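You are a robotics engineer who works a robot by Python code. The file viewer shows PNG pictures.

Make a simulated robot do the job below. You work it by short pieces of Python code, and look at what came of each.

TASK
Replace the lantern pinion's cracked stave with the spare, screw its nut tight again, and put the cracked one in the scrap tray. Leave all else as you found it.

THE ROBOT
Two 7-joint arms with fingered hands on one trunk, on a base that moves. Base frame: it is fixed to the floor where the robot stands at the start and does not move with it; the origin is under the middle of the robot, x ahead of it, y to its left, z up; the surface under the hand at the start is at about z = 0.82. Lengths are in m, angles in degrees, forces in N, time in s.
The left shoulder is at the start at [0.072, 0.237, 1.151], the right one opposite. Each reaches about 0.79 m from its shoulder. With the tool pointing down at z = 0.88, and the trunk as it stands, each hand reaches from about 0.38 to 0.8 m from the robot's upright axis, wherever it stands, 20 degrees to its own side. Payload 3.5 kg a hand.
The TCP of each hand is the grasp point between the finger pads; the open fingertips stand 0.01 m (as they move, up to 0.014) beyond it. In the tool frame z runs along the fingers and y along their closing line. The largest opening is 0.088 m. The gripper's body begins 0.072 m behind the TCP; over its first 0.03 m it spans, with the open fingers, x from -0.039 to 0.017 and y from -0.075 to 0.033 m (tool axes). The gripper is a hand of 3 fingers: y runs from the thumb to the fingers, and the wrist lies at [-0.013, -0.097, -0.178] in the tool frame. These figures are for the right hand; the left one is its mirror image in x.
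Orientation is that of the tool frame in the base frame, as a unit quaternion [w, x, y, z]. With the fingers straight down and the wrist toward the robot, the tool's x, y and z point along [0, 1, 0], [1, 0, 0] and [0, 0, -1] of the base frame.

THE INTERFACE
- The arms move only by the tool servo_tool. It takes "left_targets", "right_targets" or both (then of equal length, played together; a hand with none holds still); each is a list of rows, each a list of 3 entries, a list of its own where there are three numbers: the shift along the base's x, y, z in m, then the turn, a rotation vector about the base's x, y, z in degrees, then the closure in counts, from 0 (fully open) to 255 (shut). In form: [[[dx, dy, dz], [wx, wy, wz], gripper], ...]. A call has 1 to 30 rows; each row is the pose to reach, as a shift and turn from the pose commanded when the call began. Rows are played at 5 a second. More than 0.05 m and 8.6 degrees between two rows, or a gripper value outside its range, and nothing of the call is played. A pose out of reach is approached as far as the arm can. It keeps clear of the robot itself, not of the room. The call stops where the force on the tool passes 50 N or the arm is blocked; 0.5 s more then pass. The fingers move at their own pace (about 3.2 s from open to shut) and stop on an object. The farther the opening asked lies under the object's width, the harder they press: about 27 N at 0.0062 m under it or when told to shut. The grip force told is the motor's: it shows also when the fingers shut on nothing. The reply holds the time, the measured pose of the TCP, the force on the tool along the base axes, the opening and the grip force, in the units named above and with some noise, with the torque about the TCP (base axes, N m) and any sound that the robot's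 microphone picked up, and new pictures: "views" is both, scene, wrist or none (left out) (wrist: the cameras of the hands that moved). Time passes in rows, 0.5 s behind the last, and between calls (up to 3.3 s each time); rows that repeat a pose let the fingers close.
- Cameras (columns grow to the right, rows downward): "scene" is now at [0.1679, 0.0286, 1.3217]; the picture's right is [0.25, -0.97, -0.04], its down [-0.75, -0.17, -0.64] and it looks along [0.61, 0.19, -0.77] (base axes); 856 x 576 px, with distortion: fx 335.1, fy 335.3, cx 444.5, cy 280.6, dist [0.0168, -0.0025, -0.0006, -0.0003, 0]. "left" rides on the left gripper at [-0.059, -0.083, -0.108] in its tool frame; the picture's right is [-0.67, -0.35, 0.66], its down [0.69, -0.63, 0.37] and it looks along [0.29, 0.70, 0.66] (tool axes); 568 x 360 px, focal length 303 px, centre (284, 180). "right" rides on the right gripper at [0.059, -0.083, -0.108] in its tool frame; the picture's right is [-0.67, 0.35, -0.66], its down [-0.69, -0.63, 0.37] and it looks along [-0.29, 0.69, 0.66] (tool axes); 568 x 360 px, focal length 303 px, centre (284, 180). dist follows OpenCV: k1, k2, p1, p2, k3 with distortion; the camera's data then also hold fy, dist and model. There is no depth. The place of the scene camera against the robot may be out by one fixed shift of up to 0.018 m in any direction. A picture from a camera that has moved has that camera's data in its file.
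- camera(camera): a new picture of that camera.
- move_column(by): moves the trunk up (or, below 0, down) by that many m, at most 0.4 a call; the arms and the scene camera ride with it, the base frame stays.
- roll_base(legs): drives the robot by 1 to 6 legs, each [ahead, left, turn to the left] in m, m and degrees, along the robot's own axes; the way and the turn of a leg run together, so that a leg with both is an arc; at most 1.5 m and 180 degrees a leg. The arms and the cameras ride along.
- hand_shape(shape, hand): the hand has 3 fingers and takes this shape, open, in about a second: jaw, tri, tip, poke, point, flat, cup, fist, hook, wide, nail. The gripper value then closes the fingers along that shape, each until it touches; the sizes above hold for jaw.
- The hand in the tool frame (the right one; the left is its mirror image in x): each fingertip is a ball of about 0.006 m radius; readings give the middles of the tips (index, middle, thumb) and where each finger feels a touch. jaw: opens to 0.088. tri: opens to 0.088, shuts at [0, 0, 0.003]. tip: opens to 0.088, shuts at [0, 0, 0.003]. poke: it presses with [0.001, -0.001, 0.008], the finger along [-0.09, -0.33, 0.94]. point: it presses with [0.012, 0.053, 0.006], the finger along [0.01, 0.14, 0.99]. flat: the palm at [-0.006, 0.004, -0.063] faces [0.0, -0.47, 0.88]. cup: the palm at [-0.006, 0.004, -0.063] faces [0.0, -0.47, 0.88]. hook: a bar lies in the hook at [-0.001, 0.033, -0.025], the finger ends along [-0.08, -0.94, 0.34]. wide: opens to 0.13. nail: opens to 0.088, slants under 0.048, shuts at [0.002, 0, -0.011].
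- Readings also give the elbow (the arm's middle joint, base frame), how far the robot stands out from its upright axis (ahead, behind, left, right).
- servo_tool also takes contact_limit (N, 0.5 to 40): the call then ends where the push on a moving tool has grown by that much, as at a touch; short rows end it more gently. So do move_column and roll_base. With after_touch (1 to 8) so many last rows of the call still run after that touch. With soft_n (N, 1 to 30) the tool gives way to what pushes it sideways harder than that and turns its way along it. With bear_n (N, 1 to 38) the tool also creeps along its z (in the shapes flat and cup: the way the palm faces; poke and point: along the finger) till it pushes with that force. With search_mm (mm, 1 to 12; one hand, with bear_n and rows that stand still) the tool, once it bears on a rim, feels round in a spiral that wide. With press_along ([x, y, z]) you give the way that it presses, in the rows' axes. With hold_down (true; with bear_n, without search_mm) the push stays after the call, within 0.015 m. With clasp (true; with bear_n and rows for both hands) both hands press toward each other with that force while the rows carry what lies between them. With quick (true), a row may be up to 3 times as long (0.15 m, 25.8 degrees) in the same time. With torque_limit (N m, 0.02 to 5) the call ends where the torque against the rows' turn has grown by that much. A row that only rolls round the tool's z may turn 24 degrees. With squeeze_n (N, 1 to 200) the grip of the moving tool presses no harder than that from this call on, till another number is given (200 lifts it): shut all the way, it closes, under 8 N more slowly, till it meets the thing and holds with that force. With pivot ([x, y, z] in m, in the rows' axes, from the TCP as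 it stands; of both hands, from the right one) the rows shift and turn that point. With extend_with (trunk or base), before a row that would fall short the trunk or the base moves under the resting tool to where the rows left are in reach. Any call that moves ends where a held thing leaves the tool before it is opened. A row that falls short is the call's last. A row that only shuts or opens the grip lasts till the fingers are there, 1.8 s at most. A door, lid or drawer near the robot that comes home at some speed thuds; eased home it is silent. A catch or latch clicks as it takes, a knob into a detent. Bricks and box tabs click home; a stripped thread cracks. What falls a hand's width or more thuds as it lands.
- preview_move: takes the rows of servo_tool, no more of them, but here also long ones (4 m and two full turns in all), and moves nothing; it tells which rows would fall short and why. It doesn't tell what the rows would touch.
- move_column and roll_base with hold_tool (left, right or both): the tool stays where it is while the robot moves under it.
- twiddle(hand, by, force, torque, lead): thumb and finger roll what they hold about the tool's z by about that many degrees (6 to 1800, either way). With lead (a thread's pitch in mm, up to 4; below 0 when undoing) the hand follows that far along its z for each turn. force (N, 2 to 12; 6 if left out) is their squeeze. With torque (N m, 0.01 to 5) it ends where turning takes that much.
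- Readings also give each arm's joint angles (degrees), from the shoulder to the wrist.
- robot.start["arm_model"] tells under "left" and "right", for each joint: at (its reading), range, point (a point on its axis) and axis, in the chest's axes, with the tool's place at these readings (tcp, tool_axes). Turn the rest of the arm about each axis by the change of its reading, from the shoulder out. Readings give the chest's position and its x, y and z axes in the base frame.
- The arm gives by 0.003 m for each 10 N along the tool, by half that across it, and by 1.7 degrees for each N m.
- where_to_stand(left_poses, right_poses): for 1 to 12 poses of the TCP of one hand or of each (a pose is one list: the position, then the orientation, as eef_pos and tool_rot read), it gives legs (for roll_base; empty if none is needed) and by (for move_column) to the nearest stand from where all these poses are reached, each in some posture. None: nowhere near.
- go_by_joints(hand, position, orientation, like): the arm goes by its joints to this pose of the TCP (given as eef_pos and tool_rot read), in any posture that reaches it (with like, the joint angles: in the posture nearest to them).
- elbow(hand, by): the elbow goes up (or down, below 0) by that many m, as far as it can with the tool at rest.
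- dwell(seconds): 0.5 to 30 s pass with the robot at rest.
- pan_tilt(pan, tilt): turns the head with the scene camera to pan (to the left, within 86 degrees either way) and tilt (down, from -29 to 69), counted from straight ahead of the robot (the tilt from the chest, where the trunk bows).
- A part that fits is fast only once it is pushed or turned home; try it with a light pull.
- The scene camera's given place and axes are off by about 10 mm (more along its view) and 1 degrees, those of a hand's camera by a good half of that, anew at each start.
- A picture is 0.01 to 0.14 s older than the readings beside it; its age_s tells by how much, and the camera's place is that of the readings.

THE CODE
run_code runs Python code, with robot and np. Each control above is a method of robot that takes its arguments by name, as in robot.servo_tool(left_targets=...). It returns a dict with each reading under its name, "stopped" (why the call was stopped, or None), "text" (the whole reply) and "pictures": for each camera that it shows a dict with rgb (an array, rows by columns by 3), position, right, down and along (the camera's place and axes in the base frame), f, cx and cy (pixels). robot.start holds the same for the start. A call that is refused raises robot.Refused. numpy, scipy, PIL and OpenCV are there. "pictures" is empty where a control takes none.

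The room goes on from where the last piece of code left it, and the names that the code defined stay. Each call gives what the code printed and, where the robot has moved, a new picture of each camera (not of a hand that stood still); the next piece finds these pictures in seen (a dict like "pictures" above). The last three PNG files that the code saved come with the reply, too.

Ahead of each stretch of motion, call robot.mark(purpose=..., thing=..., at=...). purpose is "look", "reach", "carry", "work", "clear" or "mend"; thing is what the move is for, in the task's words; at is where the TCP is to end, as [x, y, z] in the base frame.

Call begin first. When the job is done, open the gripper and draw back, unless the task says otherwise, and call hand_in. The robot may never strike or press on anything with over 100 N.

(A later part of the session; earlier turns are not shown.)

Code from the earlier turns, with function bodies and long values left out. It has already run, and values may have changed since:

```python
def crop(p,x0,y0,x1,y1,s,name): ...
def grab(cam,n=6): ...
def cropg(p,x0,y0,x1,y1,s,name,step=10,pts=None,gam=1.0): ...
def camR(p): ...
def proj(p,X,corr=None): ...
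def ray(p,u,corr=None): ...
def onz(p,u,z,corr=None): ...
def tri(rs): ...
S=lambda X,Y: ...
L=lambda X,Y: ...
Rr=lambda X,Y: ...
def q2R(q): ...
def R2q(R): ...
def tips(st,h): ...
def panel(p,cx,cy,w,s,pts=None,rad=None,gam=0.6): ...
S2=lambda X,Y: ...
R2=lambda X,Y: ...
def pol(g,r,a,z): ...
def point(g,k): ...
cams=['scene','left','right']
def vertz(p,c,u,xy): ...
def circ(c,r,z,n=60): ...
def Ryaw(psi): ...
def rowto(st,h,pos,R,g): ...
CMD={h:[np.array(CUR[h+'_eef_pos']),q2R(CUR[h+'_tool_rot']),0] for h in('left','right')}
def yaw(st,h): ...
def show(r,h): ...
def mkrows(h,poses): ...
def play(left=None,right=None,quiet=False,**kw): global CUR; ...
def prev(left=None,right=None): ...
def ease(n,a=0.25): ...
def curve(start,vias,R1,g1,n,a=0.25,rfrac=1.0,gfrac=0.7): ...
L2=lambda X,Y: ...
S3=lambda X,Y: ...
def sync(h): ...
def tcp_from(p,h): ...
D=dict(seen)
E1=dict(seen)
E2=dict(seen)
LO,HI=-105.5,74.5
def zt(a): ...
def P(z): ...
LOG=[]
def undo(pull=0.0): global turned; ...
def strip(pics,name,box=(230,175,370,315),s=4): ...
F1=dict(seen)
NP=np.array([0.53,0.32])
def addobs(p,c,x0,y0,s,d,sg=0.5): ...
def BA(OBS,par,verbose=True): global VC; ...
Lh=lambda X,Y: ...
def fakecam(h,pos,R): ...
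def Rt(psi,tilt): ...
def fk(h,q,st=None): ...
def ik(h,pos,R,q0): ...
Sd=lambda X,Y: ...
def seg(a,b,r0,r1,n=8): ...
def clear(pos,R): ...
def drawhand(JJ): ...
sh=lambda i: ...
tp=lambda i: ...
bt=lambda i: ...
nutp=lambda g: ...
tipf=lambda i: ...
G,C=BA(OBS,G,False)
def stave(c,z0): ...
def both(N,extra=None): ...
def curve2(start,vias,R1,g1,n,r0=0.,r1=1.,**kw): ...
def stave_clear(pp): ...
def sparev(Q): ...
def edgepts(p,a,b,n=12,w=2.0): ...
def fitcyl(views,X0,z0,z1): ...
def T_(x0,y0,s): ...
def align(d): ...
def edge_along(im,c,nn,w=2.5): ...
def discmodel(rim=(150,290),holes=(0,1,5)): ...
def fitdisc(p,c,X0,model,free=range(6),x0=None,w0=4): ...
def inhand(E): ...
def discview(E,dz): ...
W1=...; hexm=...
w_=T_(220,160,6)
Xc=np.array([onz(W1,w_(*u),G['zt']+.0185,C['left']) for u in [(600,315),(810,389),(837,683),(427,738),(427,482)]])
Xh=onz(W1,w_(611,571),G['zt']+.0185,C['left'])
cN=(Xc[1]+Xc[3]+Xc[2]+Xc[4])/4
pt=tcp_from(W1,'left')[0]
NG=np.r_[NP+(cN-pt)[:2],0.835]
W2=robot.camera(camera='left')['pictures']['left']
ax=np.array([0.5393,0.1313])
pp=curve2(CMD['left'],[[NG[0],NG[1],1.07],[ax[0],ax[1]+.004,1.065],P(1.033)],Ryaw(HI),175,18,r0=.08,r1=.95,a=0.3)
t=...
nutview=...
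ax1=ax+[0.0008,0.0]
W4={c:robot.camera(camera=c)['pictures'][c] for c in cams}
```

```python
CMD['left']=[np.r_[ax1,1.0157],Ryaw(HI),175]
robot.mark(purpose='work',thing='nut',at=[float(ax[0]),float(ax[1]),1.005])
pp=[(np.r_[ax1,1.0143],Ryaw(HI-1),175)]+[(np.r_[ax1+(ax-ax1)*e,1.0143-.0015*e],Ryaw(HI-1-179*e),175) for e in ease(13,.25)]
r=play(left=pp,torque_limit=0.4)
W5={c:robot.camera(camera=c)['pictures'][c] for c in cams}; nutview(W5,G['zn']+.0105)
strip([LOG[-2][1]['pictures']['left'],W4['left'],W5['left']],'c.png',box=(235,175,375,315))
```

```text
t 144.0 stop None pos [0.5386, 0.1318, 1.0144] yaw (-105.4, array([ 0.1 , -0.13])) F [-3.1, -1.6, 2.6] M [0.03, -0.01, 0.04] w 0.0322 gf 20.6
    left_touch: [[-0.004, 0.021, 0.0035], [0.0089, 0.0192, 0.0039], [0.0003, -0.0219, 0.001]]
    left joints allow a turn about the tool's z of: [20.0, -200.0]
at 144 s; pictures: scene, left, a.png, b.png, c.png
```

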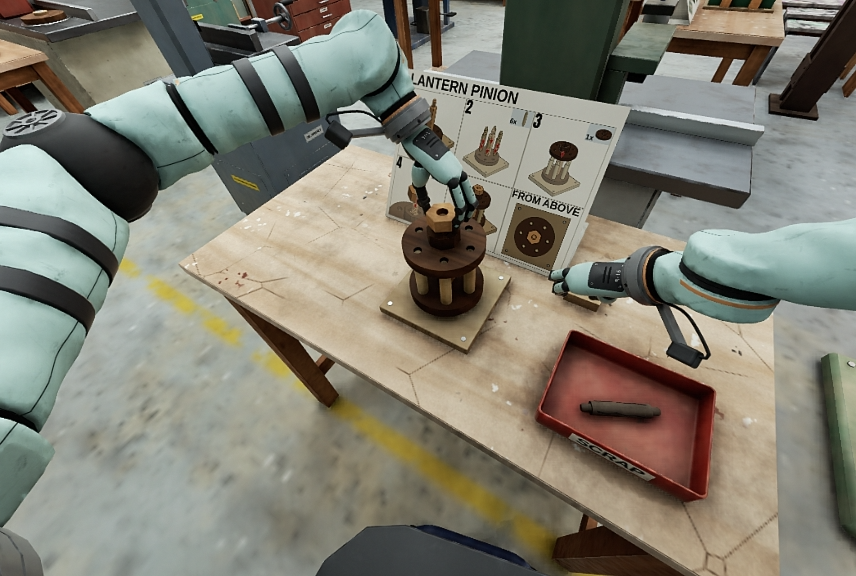

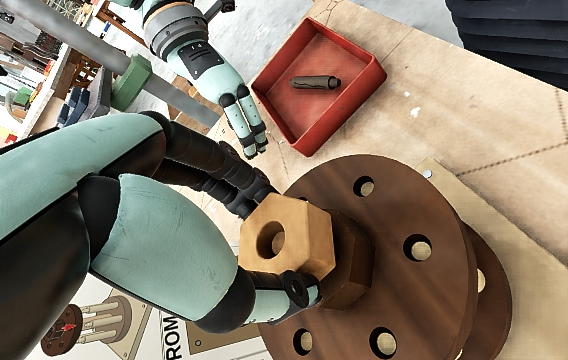

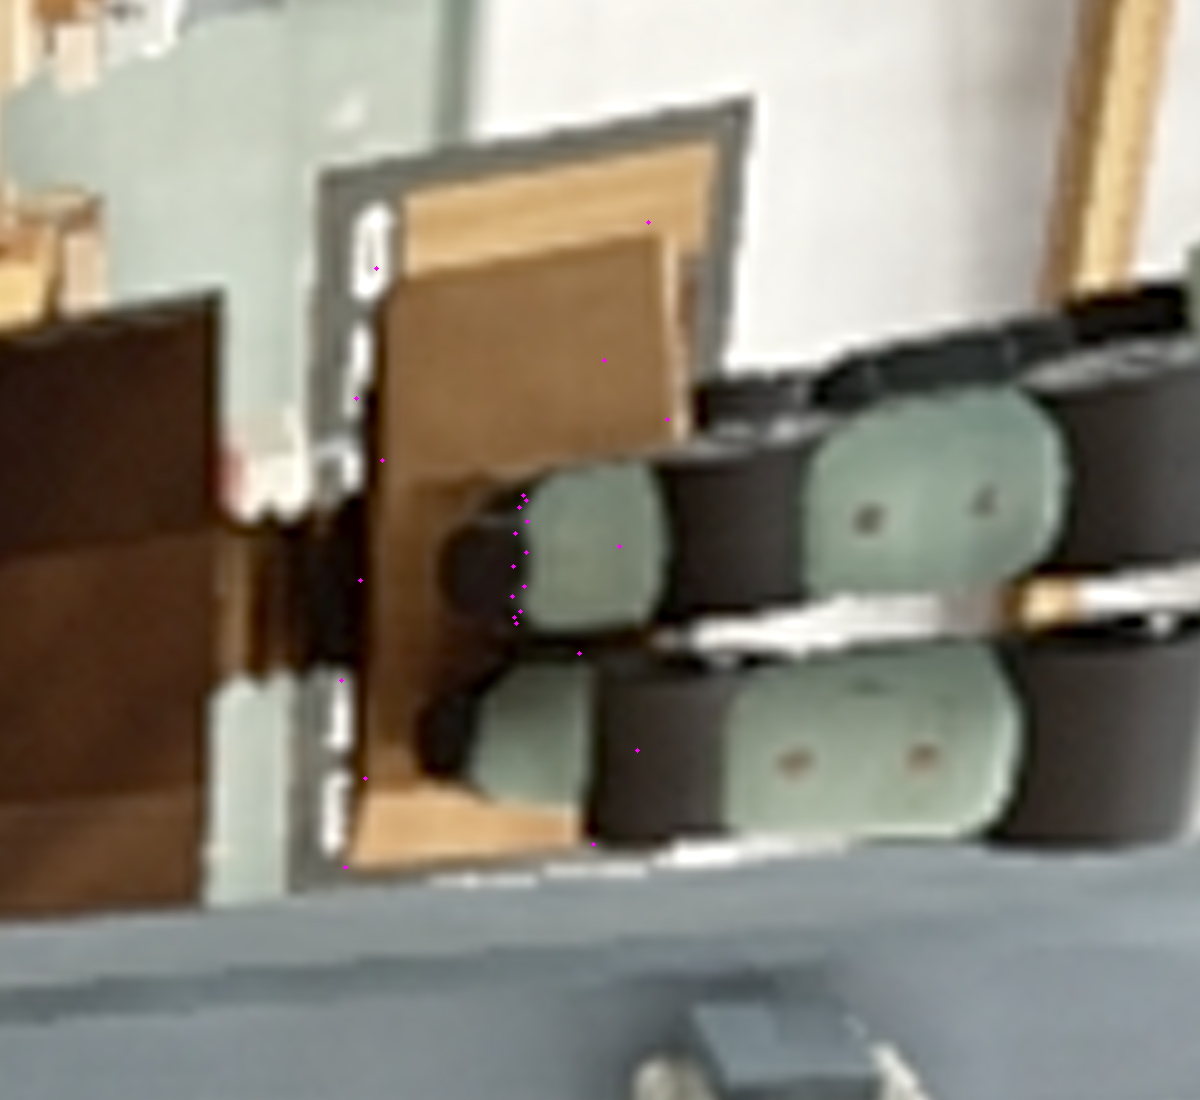

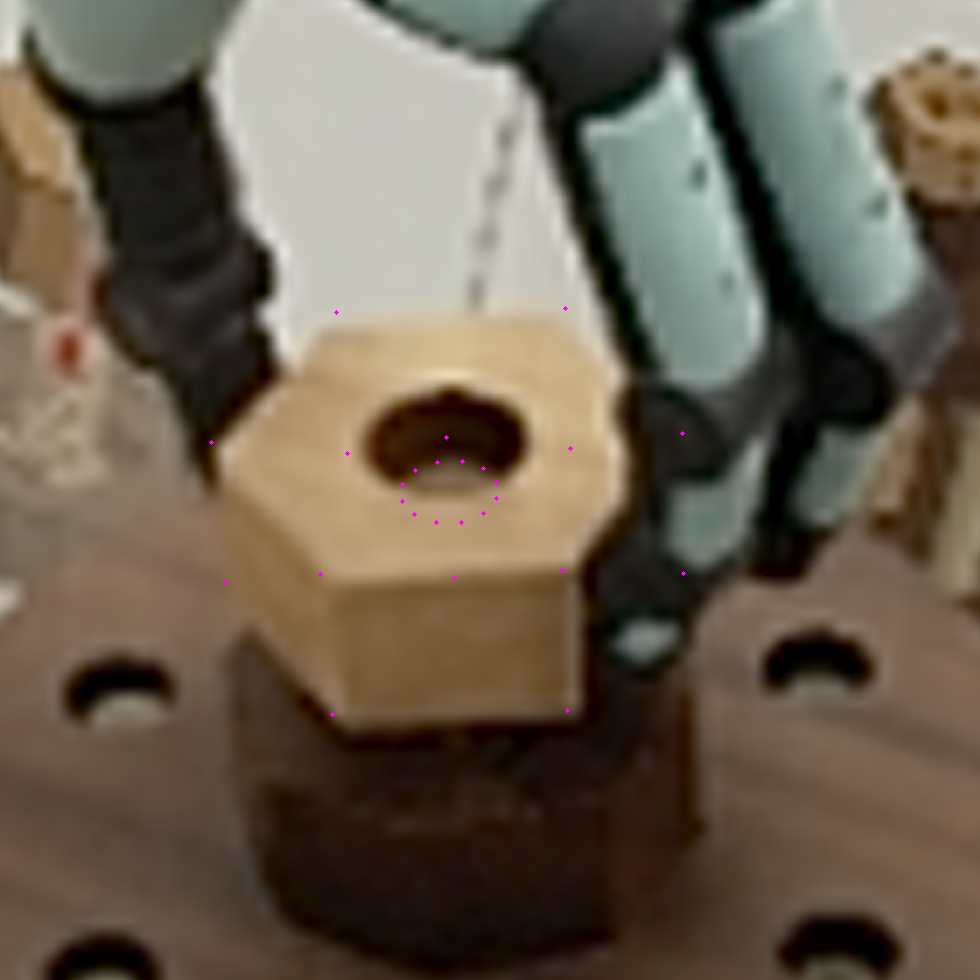

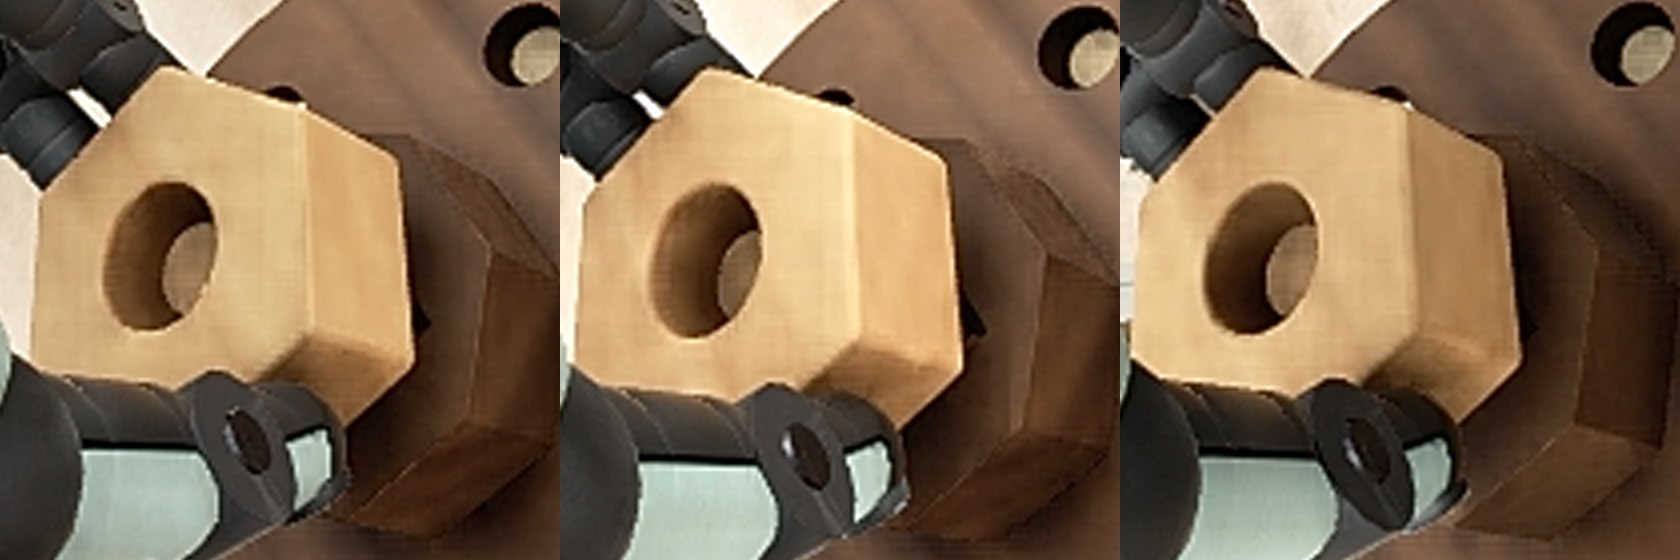

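```python
Z0=1.0048; turned=1260.; LOG2=[]
def regrip(): 
    z=zt(turned)
    return [(CMD['left'][0].copy(),Ryaw(LO),85)]+[(P(z),Ryaw(LO+180*e),85) for e in ease(10,0.2)]+[(P(z),Ryaw(HI),175)]
def doup():
    global turned
    pp=regrip()+[(P(zt(turned-180*e)),Ryaw(HI-180*e),175) for e in ease(10,0.2)]
    r=play(left=pp,views='wrist')
    if not r['stopped']: turned-=180
    LOG2.append((turned,r)); return r
for i in range(3):
    r=doup()
    if r['stopped'] or np.abs(r['left_force']).max()>8 or abs(r['left_moment'][2])>.15: break
W6={c:robot.camera(camera=c)['pictures'][c] for c in cams}; nutview(W6,G['zn']+turned/360*.003)
strip([l[1]['pictures']['left'] for l in LOG2[-3:]],'c.png'); print(turned)
```

```text
t 151.8 stop None pos [0.5404, 0.1318, 1.015] yaw (-105.4, array([ 0.44, -0.17])) F [-2.0, 0.5, 0.6] M [-0.01, 0.0, 0.04] w 0.0327 gf 22.1
    left_touch: [[-0.0053, 0.0221, 0.0025], [0.0088, 0.0208, 0.0029], [0.0003, -0.0197, 0.0031]]
    left joints allow a turn about the tool's z of: [20.0, -200.0]
t 158.4 stop None pos [0.5386, 0.1315, 1.0119] yaw (-105.51, array([ 0.34, -0.05])) F [-0.8, -3.5, 0.2] M [-0.07, 0.01, 0.02] w 0.0322 gf 21.5
    left_touch: [[-0.0057, 0.021, 0.0031], [0.0082, 0.0212, 0.0037], [0.0004, -0.0212, 0.0018]]
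    left joints allow a turn about the tool's z of: [20.0, -200.0]
t 165.3 stop None pos [0.5401, 0.1317, 1.0105] yaw (-105.4, array([ 0.07, -0.36])) F [1.9, -2.5, 0.3] M [0.02, 0.02, 0.08] w 0.0327 gf 22.2
    left_touch: [[-0.0045, 0.0223, 0.003], [0.0088, 0.0211, 0.0033], [0.0003, -0.0217, 0.0022]]
    left joints allow a turn about the tool's z of: [20.0, -200.0]
720.0
at 165 s; pictures: scene, left, a.png, b.png, c.png
```

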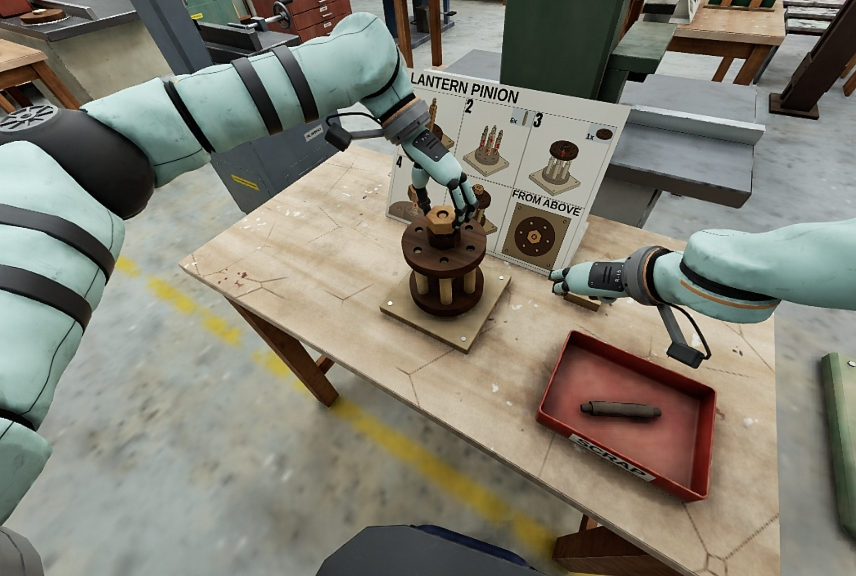

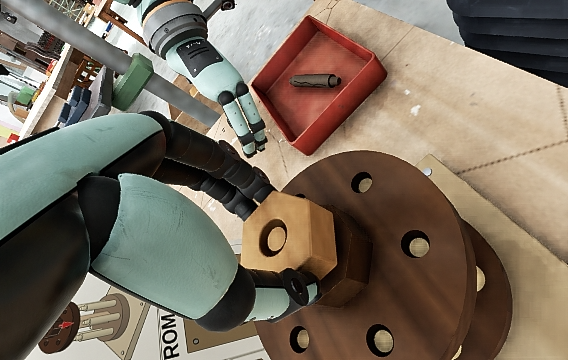

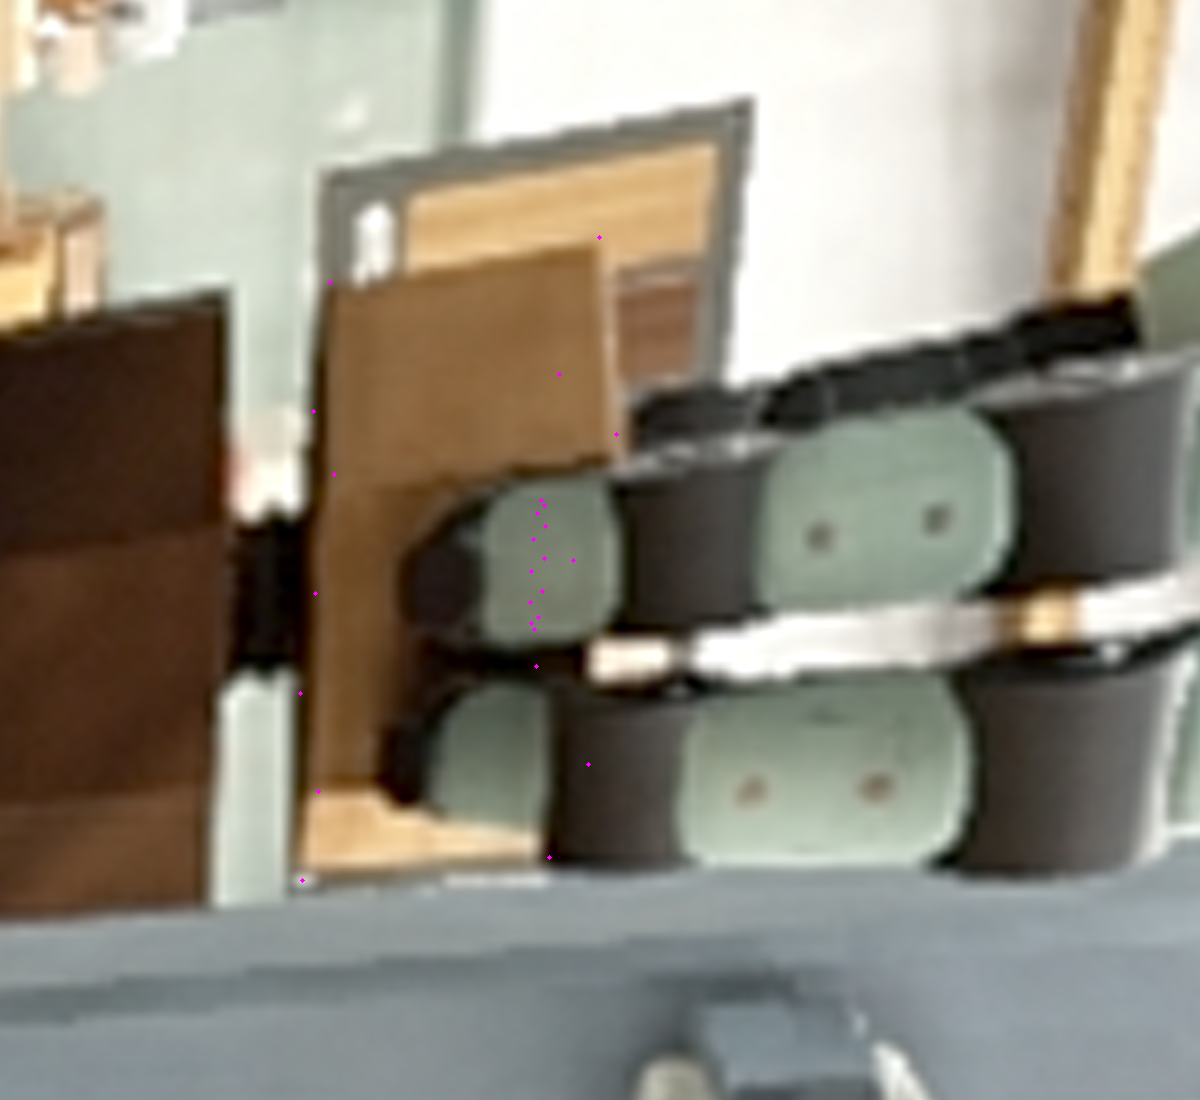

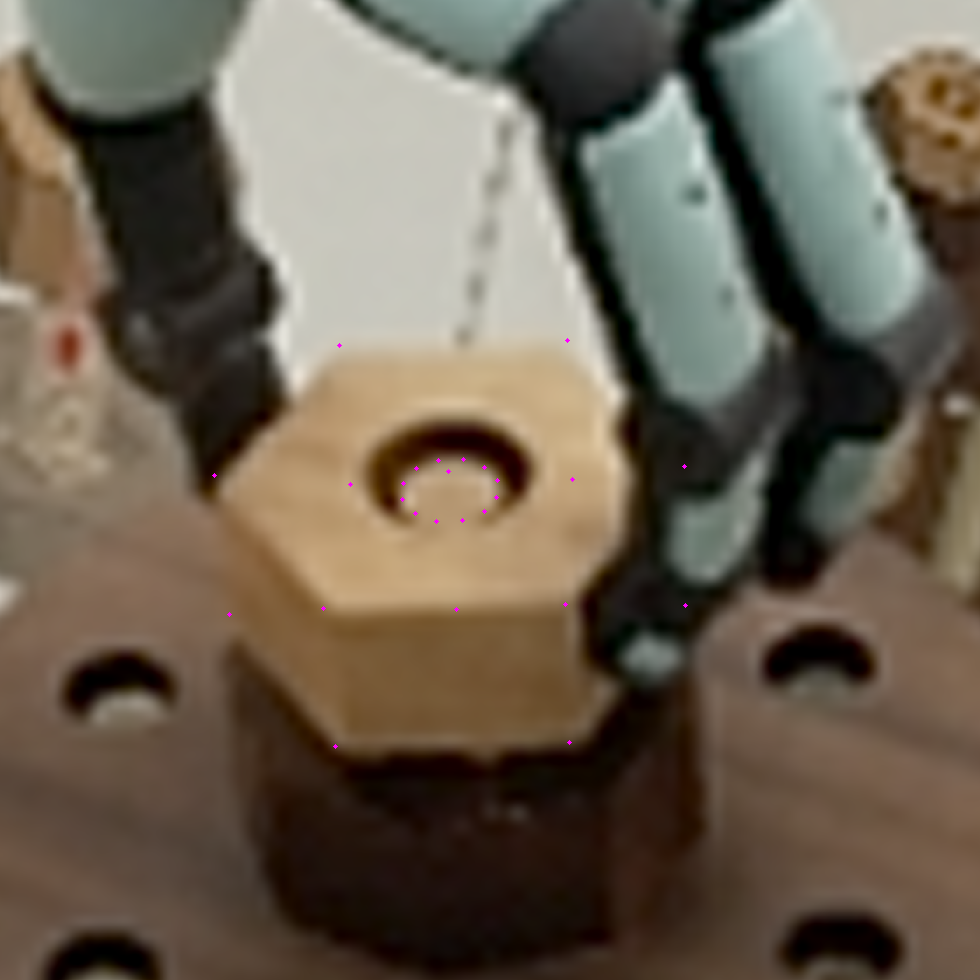

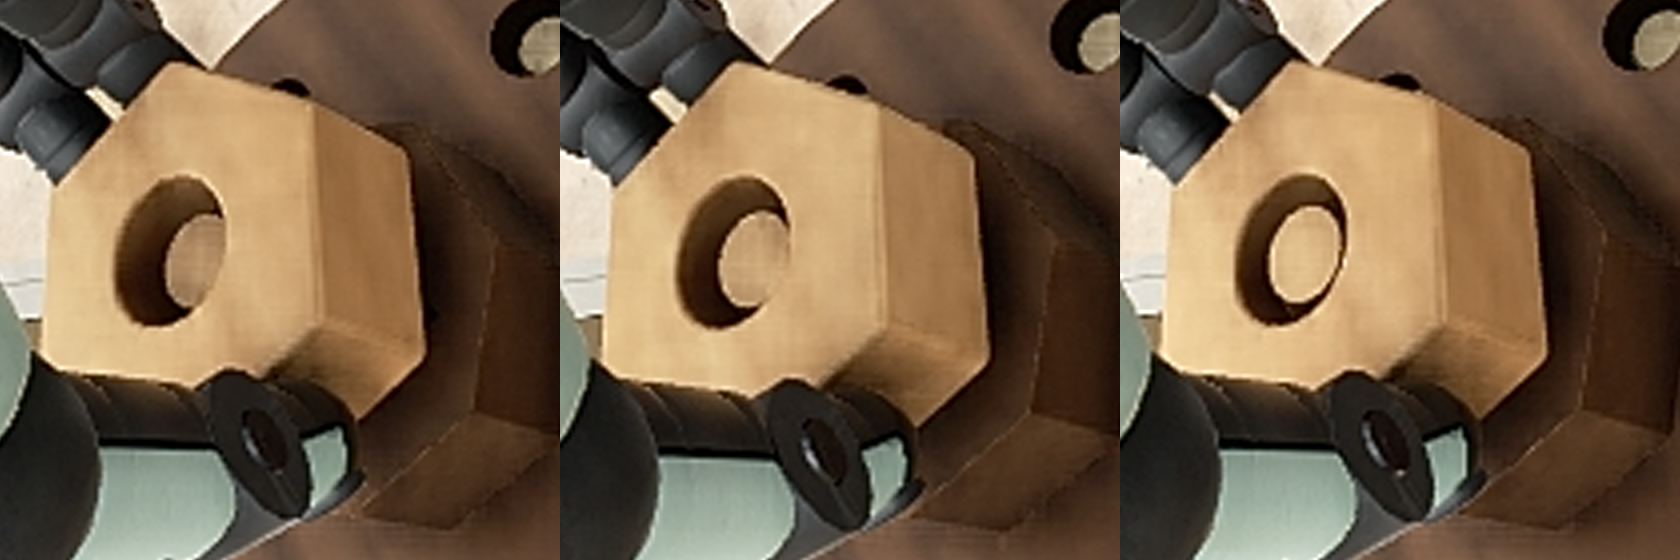

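```python
for i in range(3):
    r=doup()
    if r['stopped'] or np.abs(r['left_force']).max()>8 or abs(r['left_moment'][2])>.15: break
W7={c:robot.camera(camera=c)['pictures'][c] for c in cams}; nutview(W7,G['zn']+turned/360*.003)
strip([D['left'],E2['left'],W7['left']],'c.png'); print(turned)
```

```text
t 171.8 stop None pos [0.5391, 0.1313, 1.0102] yaw (-105.52, array([ 0.31, -0.27])) F [-2.2, -3.5, -0.3] M [-0.04, -0.01, 0.02] w 0.0318 gf 19.4
    left_touch: [[-0.0056, 0.0207, 0.0032], [0.0093, 0.0202, 0.0039], [-0.0004, -0.0208, 0.0027]]
    left joints allow a turn about the tool's z of: [20.0, -200.0]
t 178.6 stop None pos [0.5394, 0.1325, 1.0091] yaw (-105.29, array([ 0.34, -0.05])) F [-0.3, -1.8, -0.2] M [-0.05, 0.01, 0.07] w 0.0318 gf 19.6
    left_touch: [[-0.005, 0.0212, 0.0035], [0.0089, 0.02, 0.0042], [0.0003, -0.0207, 0.0034]]
    left joints allow a turn about the tool's z of: [20.0, -200.0]
t 185.2 stop None pos [0.539, 0.1309, 1.0065] yaw (-105.52, array([ 0.07, -0.36])) F [-2.3, -3.0, -0.3] M [-0.01, 0.02, 0.01] w 0.0318 gf 19.9
    left_touch: [[-0.0051, 0.0195, 0.0027], [0.0093, 0.0202, 0.0037], [0.0002, -0.0217, 0.0019]]
    left joints allow a turn about the tool's z of: [20.0, -200.0]
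180.0
at 185 s; pictures: scene, left, a.png, b.png, c.png
```

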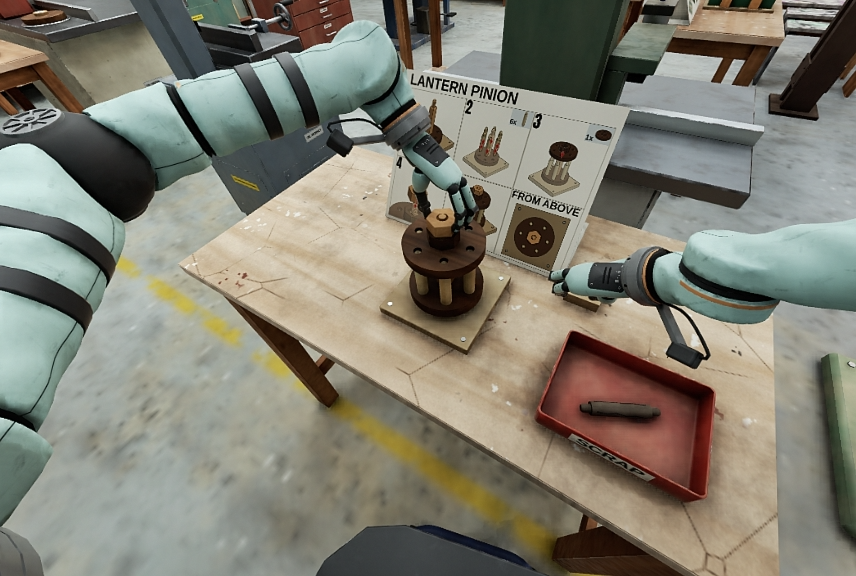

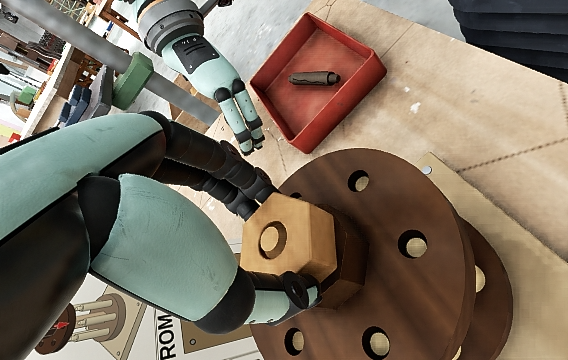

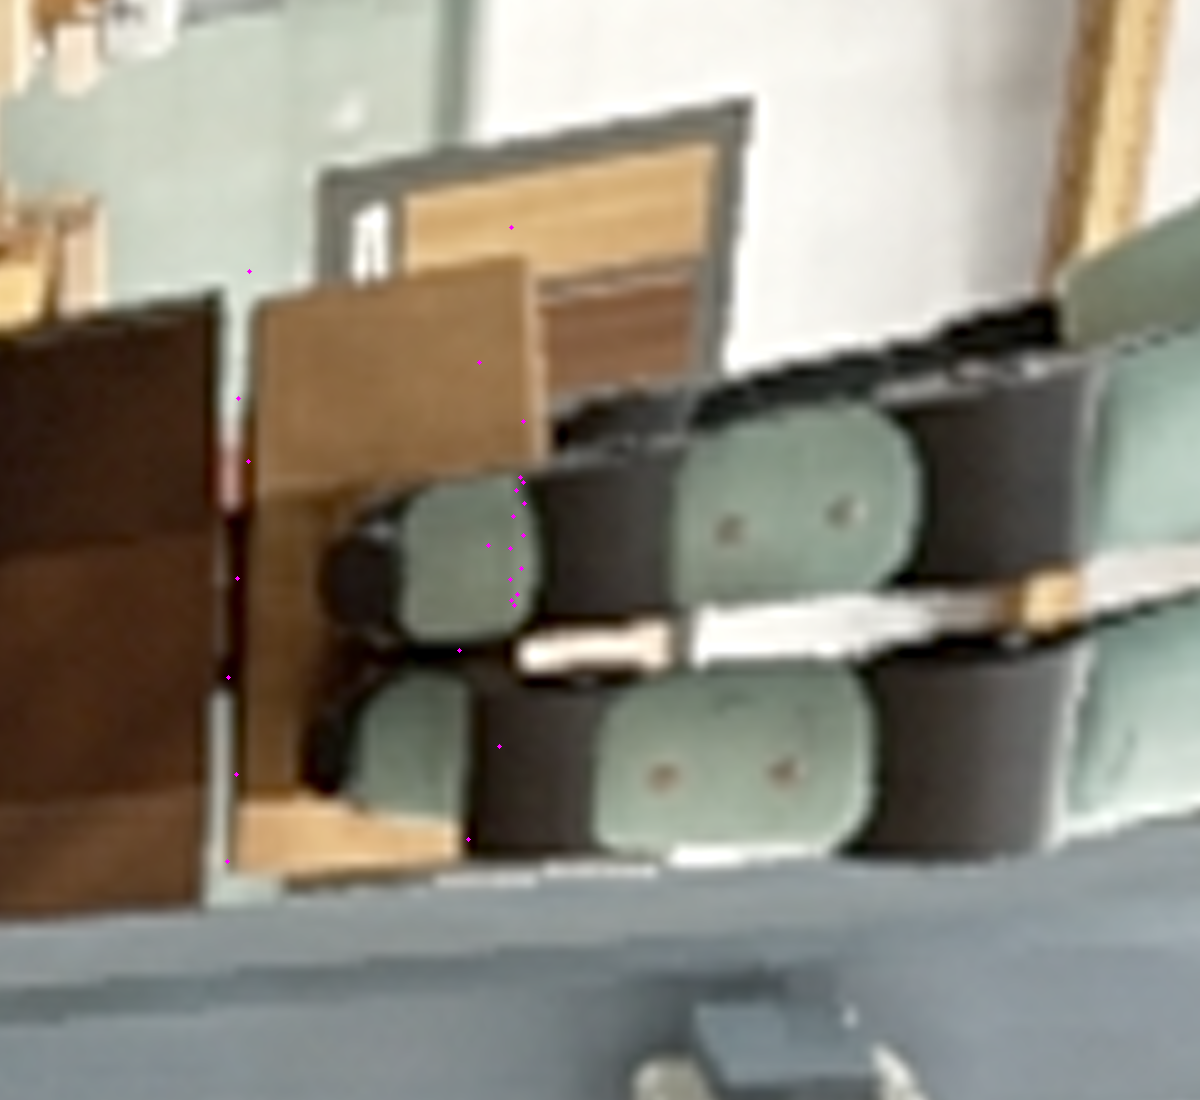

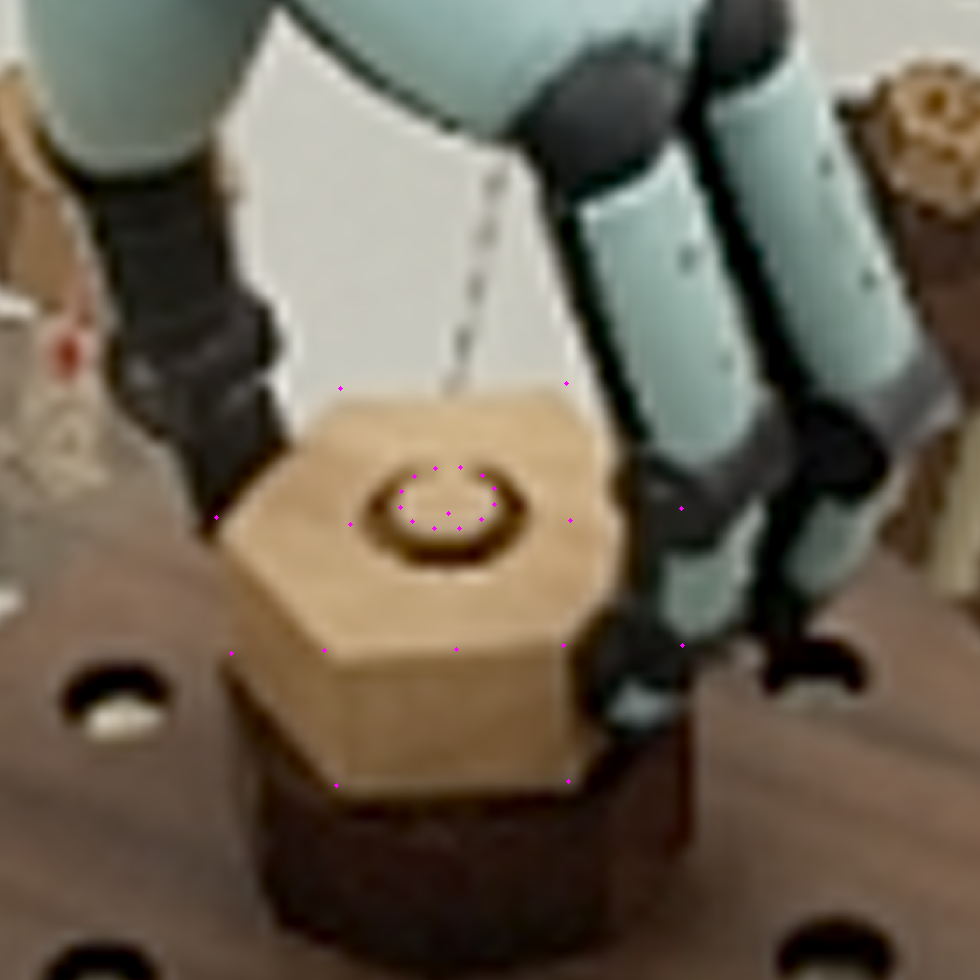

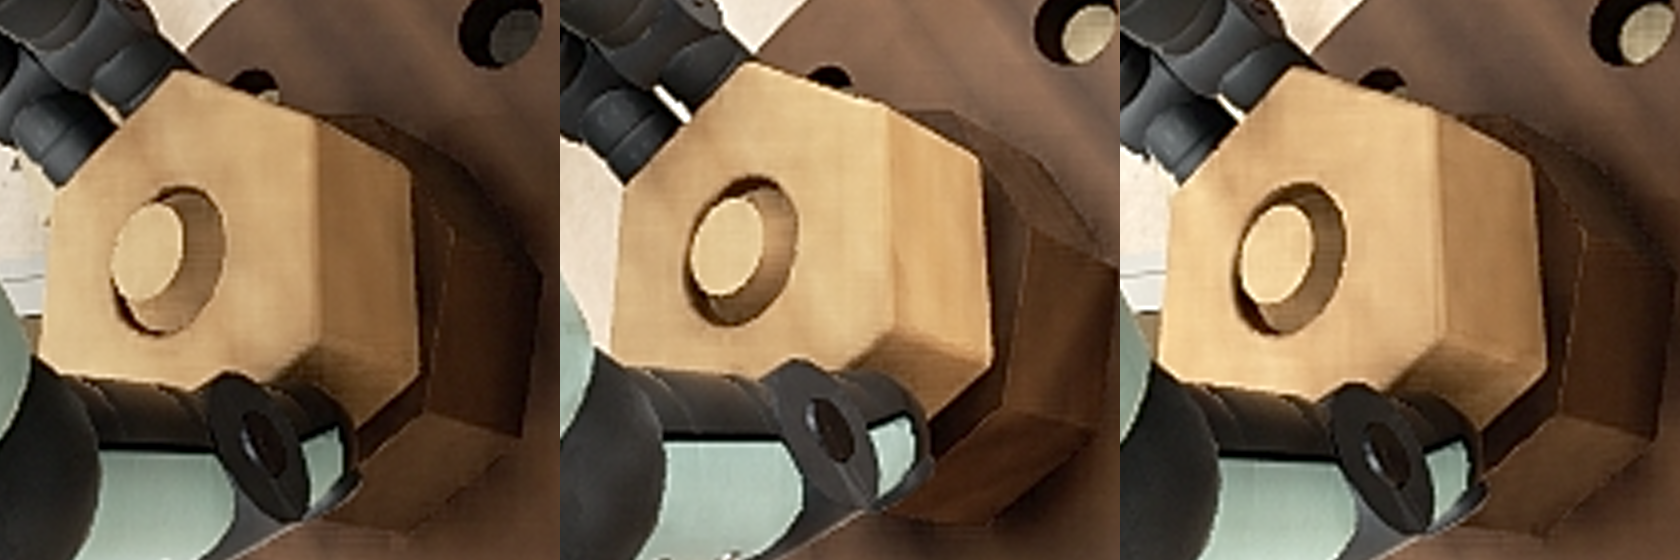

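```python
r=play(left=regrip())
angs=[6,20,42,65,88,110,128,143,154,162,168,173,177,181,185,188,191,194,197]
pp=[(P(zt(turned-a)),Ryaw(HI-a),175) for a in angs]
prev(left=pp)
r=play(left=pp,torque_limit=0.3); print(r['left_fingertips'])
W8={c:robot.camera(camera=c)['pictures'][c] for c in cams}; nutview(W8,G['zn'])
strip([D['left'],W7['left'],W8['left']],'c.png')
```

```text
t 189.8 stop None pos [0.5405, 0.1313, 1.0055] yaw (74.49, array([-0.1 ,  0.13])) F [-0.1, 1.1, 0.2] M [0.0, 0.0, -0.02] w 0.0331 gf 25.1
    left_touch: [[-0.005, 0.0208, 0.003], [0.0084, 0.0193, 0.0029], [0.0002, -0.021, 0.0025]]
    left joints allow a turn about the tool's z of: [200.0, -20.0]
left hand would fall short: row 14, 15, 16, 17, 18, 19 (row 14: joint 5, 7 at its end (1 is at the shoulder); short by 0.001 m and 157.0 degrees; another posture of the arm reaches the last pose; with extend_with the robot looks for a place from which the rows are in reach)
left fingertips at the last pose, as now bent (base frame): [[0.523, 0.115, 1.002], [0.535, 0.107, 1.002], [0.553, 0.153, 1.003]]
t 193.9 stop None pos [0.5399, 0.1324, 1.0047] yaw (-122.05, array([ 0.27, -0.32])) F [-1.5, -3.3, 0.5] M [-0.02, 0.03, 0.23] w 0.0321 gf 20.1
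    left_touch: [[-0.0046, 0.0211, 0.0039], [0.0088, 0.0196, 0.0031], [-0.0022, -0.0219, 0.0033]]
    left joints allow a turn about the tool's z of: [10.0, -220.0]
[[-0.0045, 0.0242, 0.0048], [0.0103, 0.0241, 0.003], [-0.0021, -0.0253, 0.0036]]
at 194 s; pictures: scene, left, a.png, b.png, c.png
```

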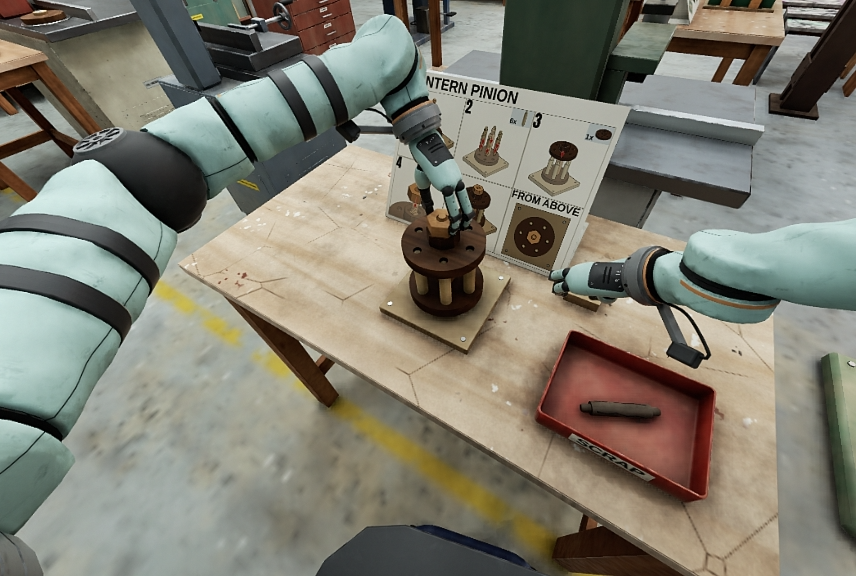

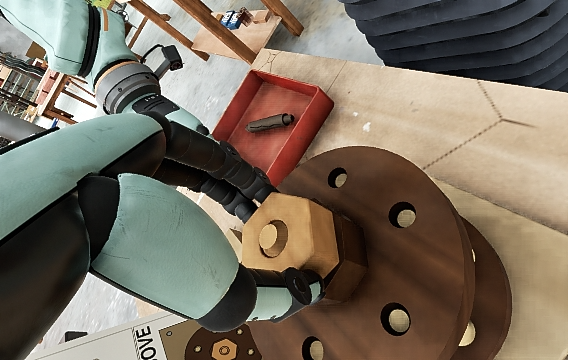

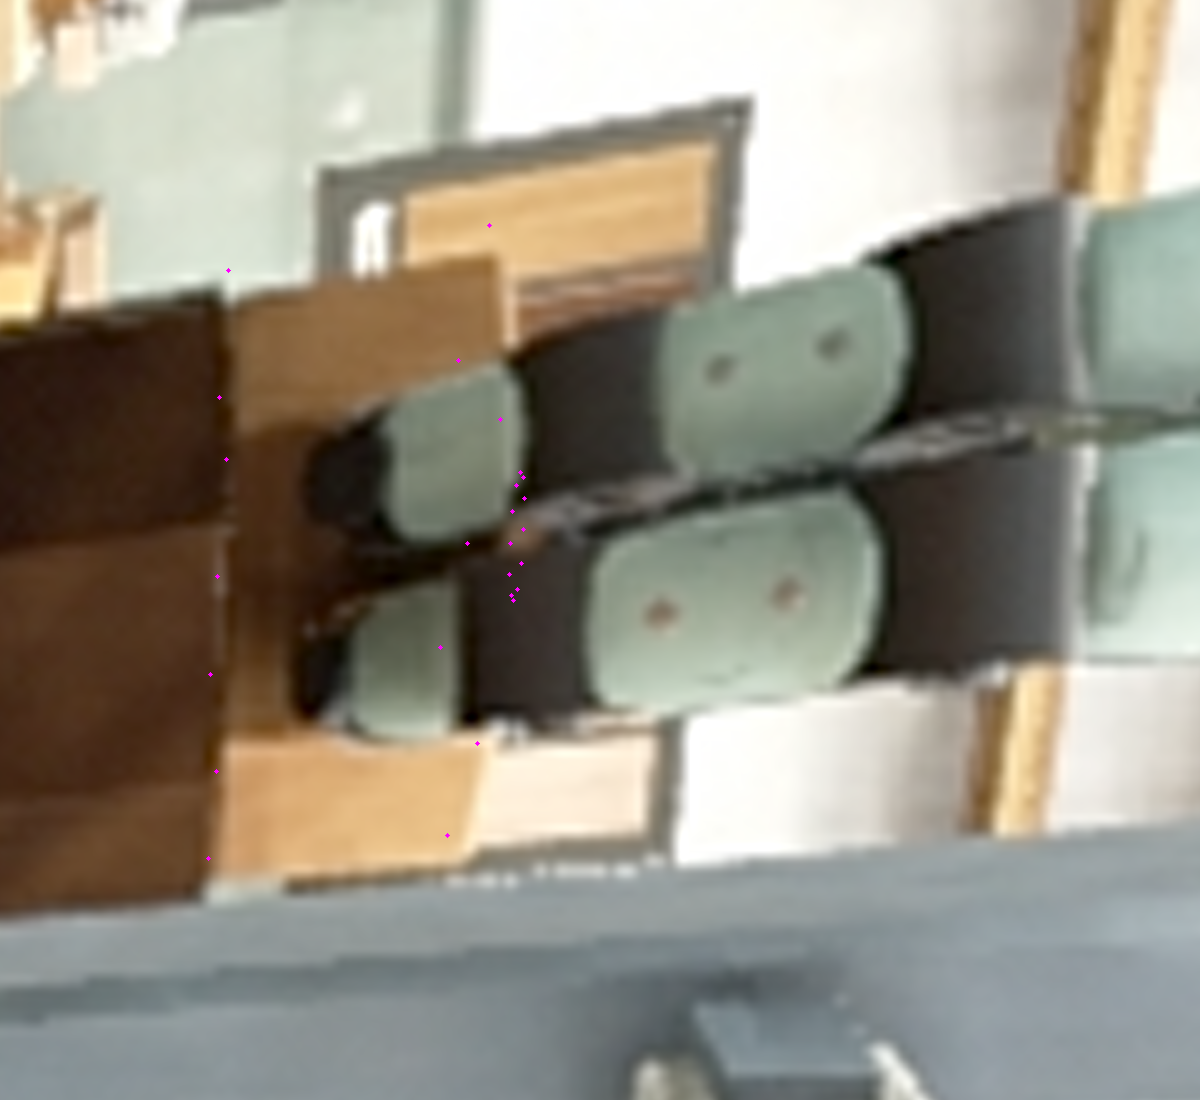

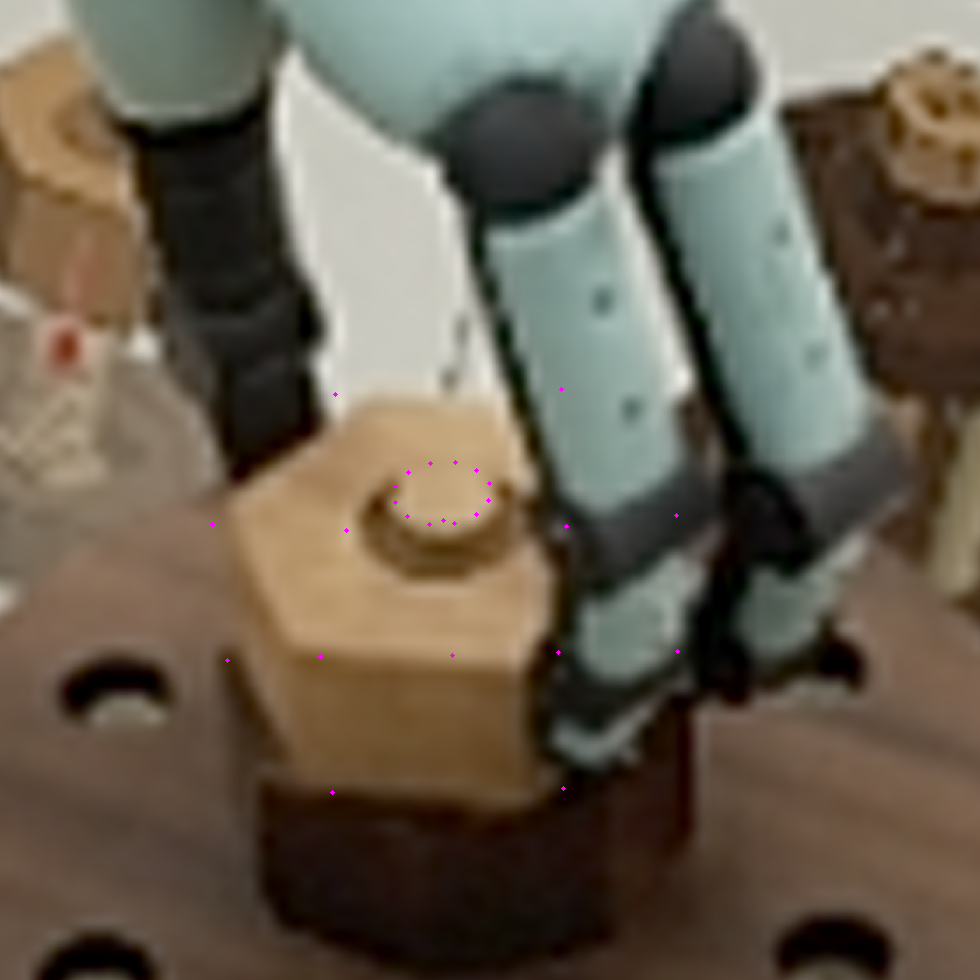

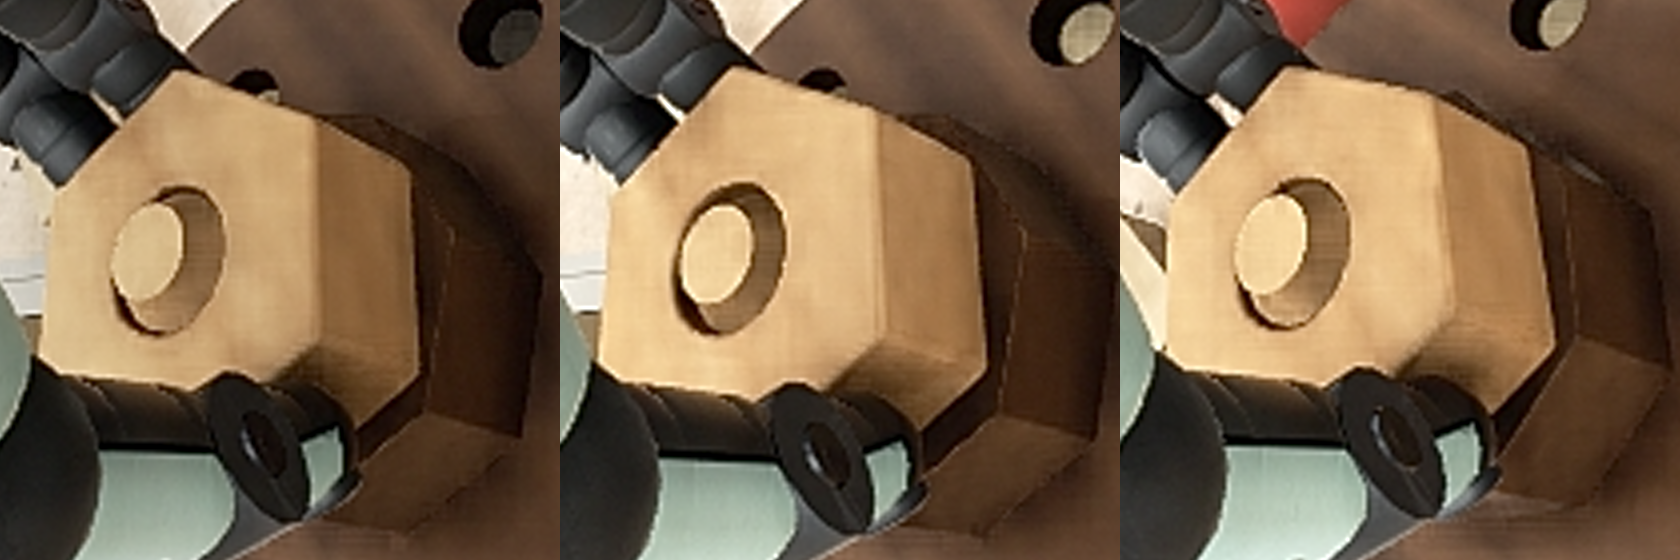

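```python
def hexmodel(a0,sides):
    X=[];Tn=[]
    for i in sides:
        a=np.radians(a0+60*i); n=np.array([np.cos(a),np.sin(a),0]); t=np.array([-n[1],n[0],0])
        for s in np.linspace(-.009,.009,14): X.append(n*.0209+t*s); Tn.append(t)
    return np.array(X),np.array(Tn)
def nutang(p,a0):
    x,e=fitdisc(p,'left',np.r_[G['cx'],G['cy'],G['zn']],hexmodel(a0,(0,1,-1,-2)),free=(0,1,2,5),w0=4); return round(a0+np.degrees(x[5]),1),round(e,2)
print('start',nutang(D['left'],-105.5),'now',nutang(W8['left'],-116))
p0=CMD['left'][0]
pp=[(p0,Ryaw(-122.5-a),185) for a in (1.5,3,4.5,6,7.5,9)]
t=robot.preview_move(left_targets=mkrows('left',pp))['text']; print(t)
if t.startswith('every'):
    r=play(left=pp,torque_limit=0.25); print(r['left_fingertips'])
    W9={c:robot.camera(camera=c)['pictures'][c] for c in cams}; nutview(W9,G['zn']); print(nutang(W9['left'],-118))
    strip([D['left'],W8['left'],W9['left']],'c.png')
```

```text
start (np.float64(-105.3), np.float64(0.38)) now (np.float64(-115.6), np.float64(0.39))
every row is in reach
left fingertips at the last pose, as now bent (base frame): [[0.52, 0.118, 1.001], [0.532, 0.108, 1.002], [0.555, 0.152, 1.002]]
t 196.2 stop None pos [0.5402, 0.1319, 1.0046] yaw (-130.96, array([-0.04, -0.11])) F [-1.4, -1.5, 0.3] M [-0.04, 0.01, 0.35] w 0.0311 gf 24.7
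    left_touch: [[-0.0051, 0.021, 0.0033], [0.0089, 0.0197, 0.003], [-0.0016, -0.021, 0.0033]]
    left joints allow a turn about the tool's z of: [0.0, -220.0]
[[-0.0052, 0.0238, 0.0029], [0.009, 0.0228, 0.0027], [-0.0021, -0.0253, 0.0036]]
(np.float64(-122.4), np.float64(0.34))
at 196 s; pictures: scene, left, a.png, b.png, c.png
```

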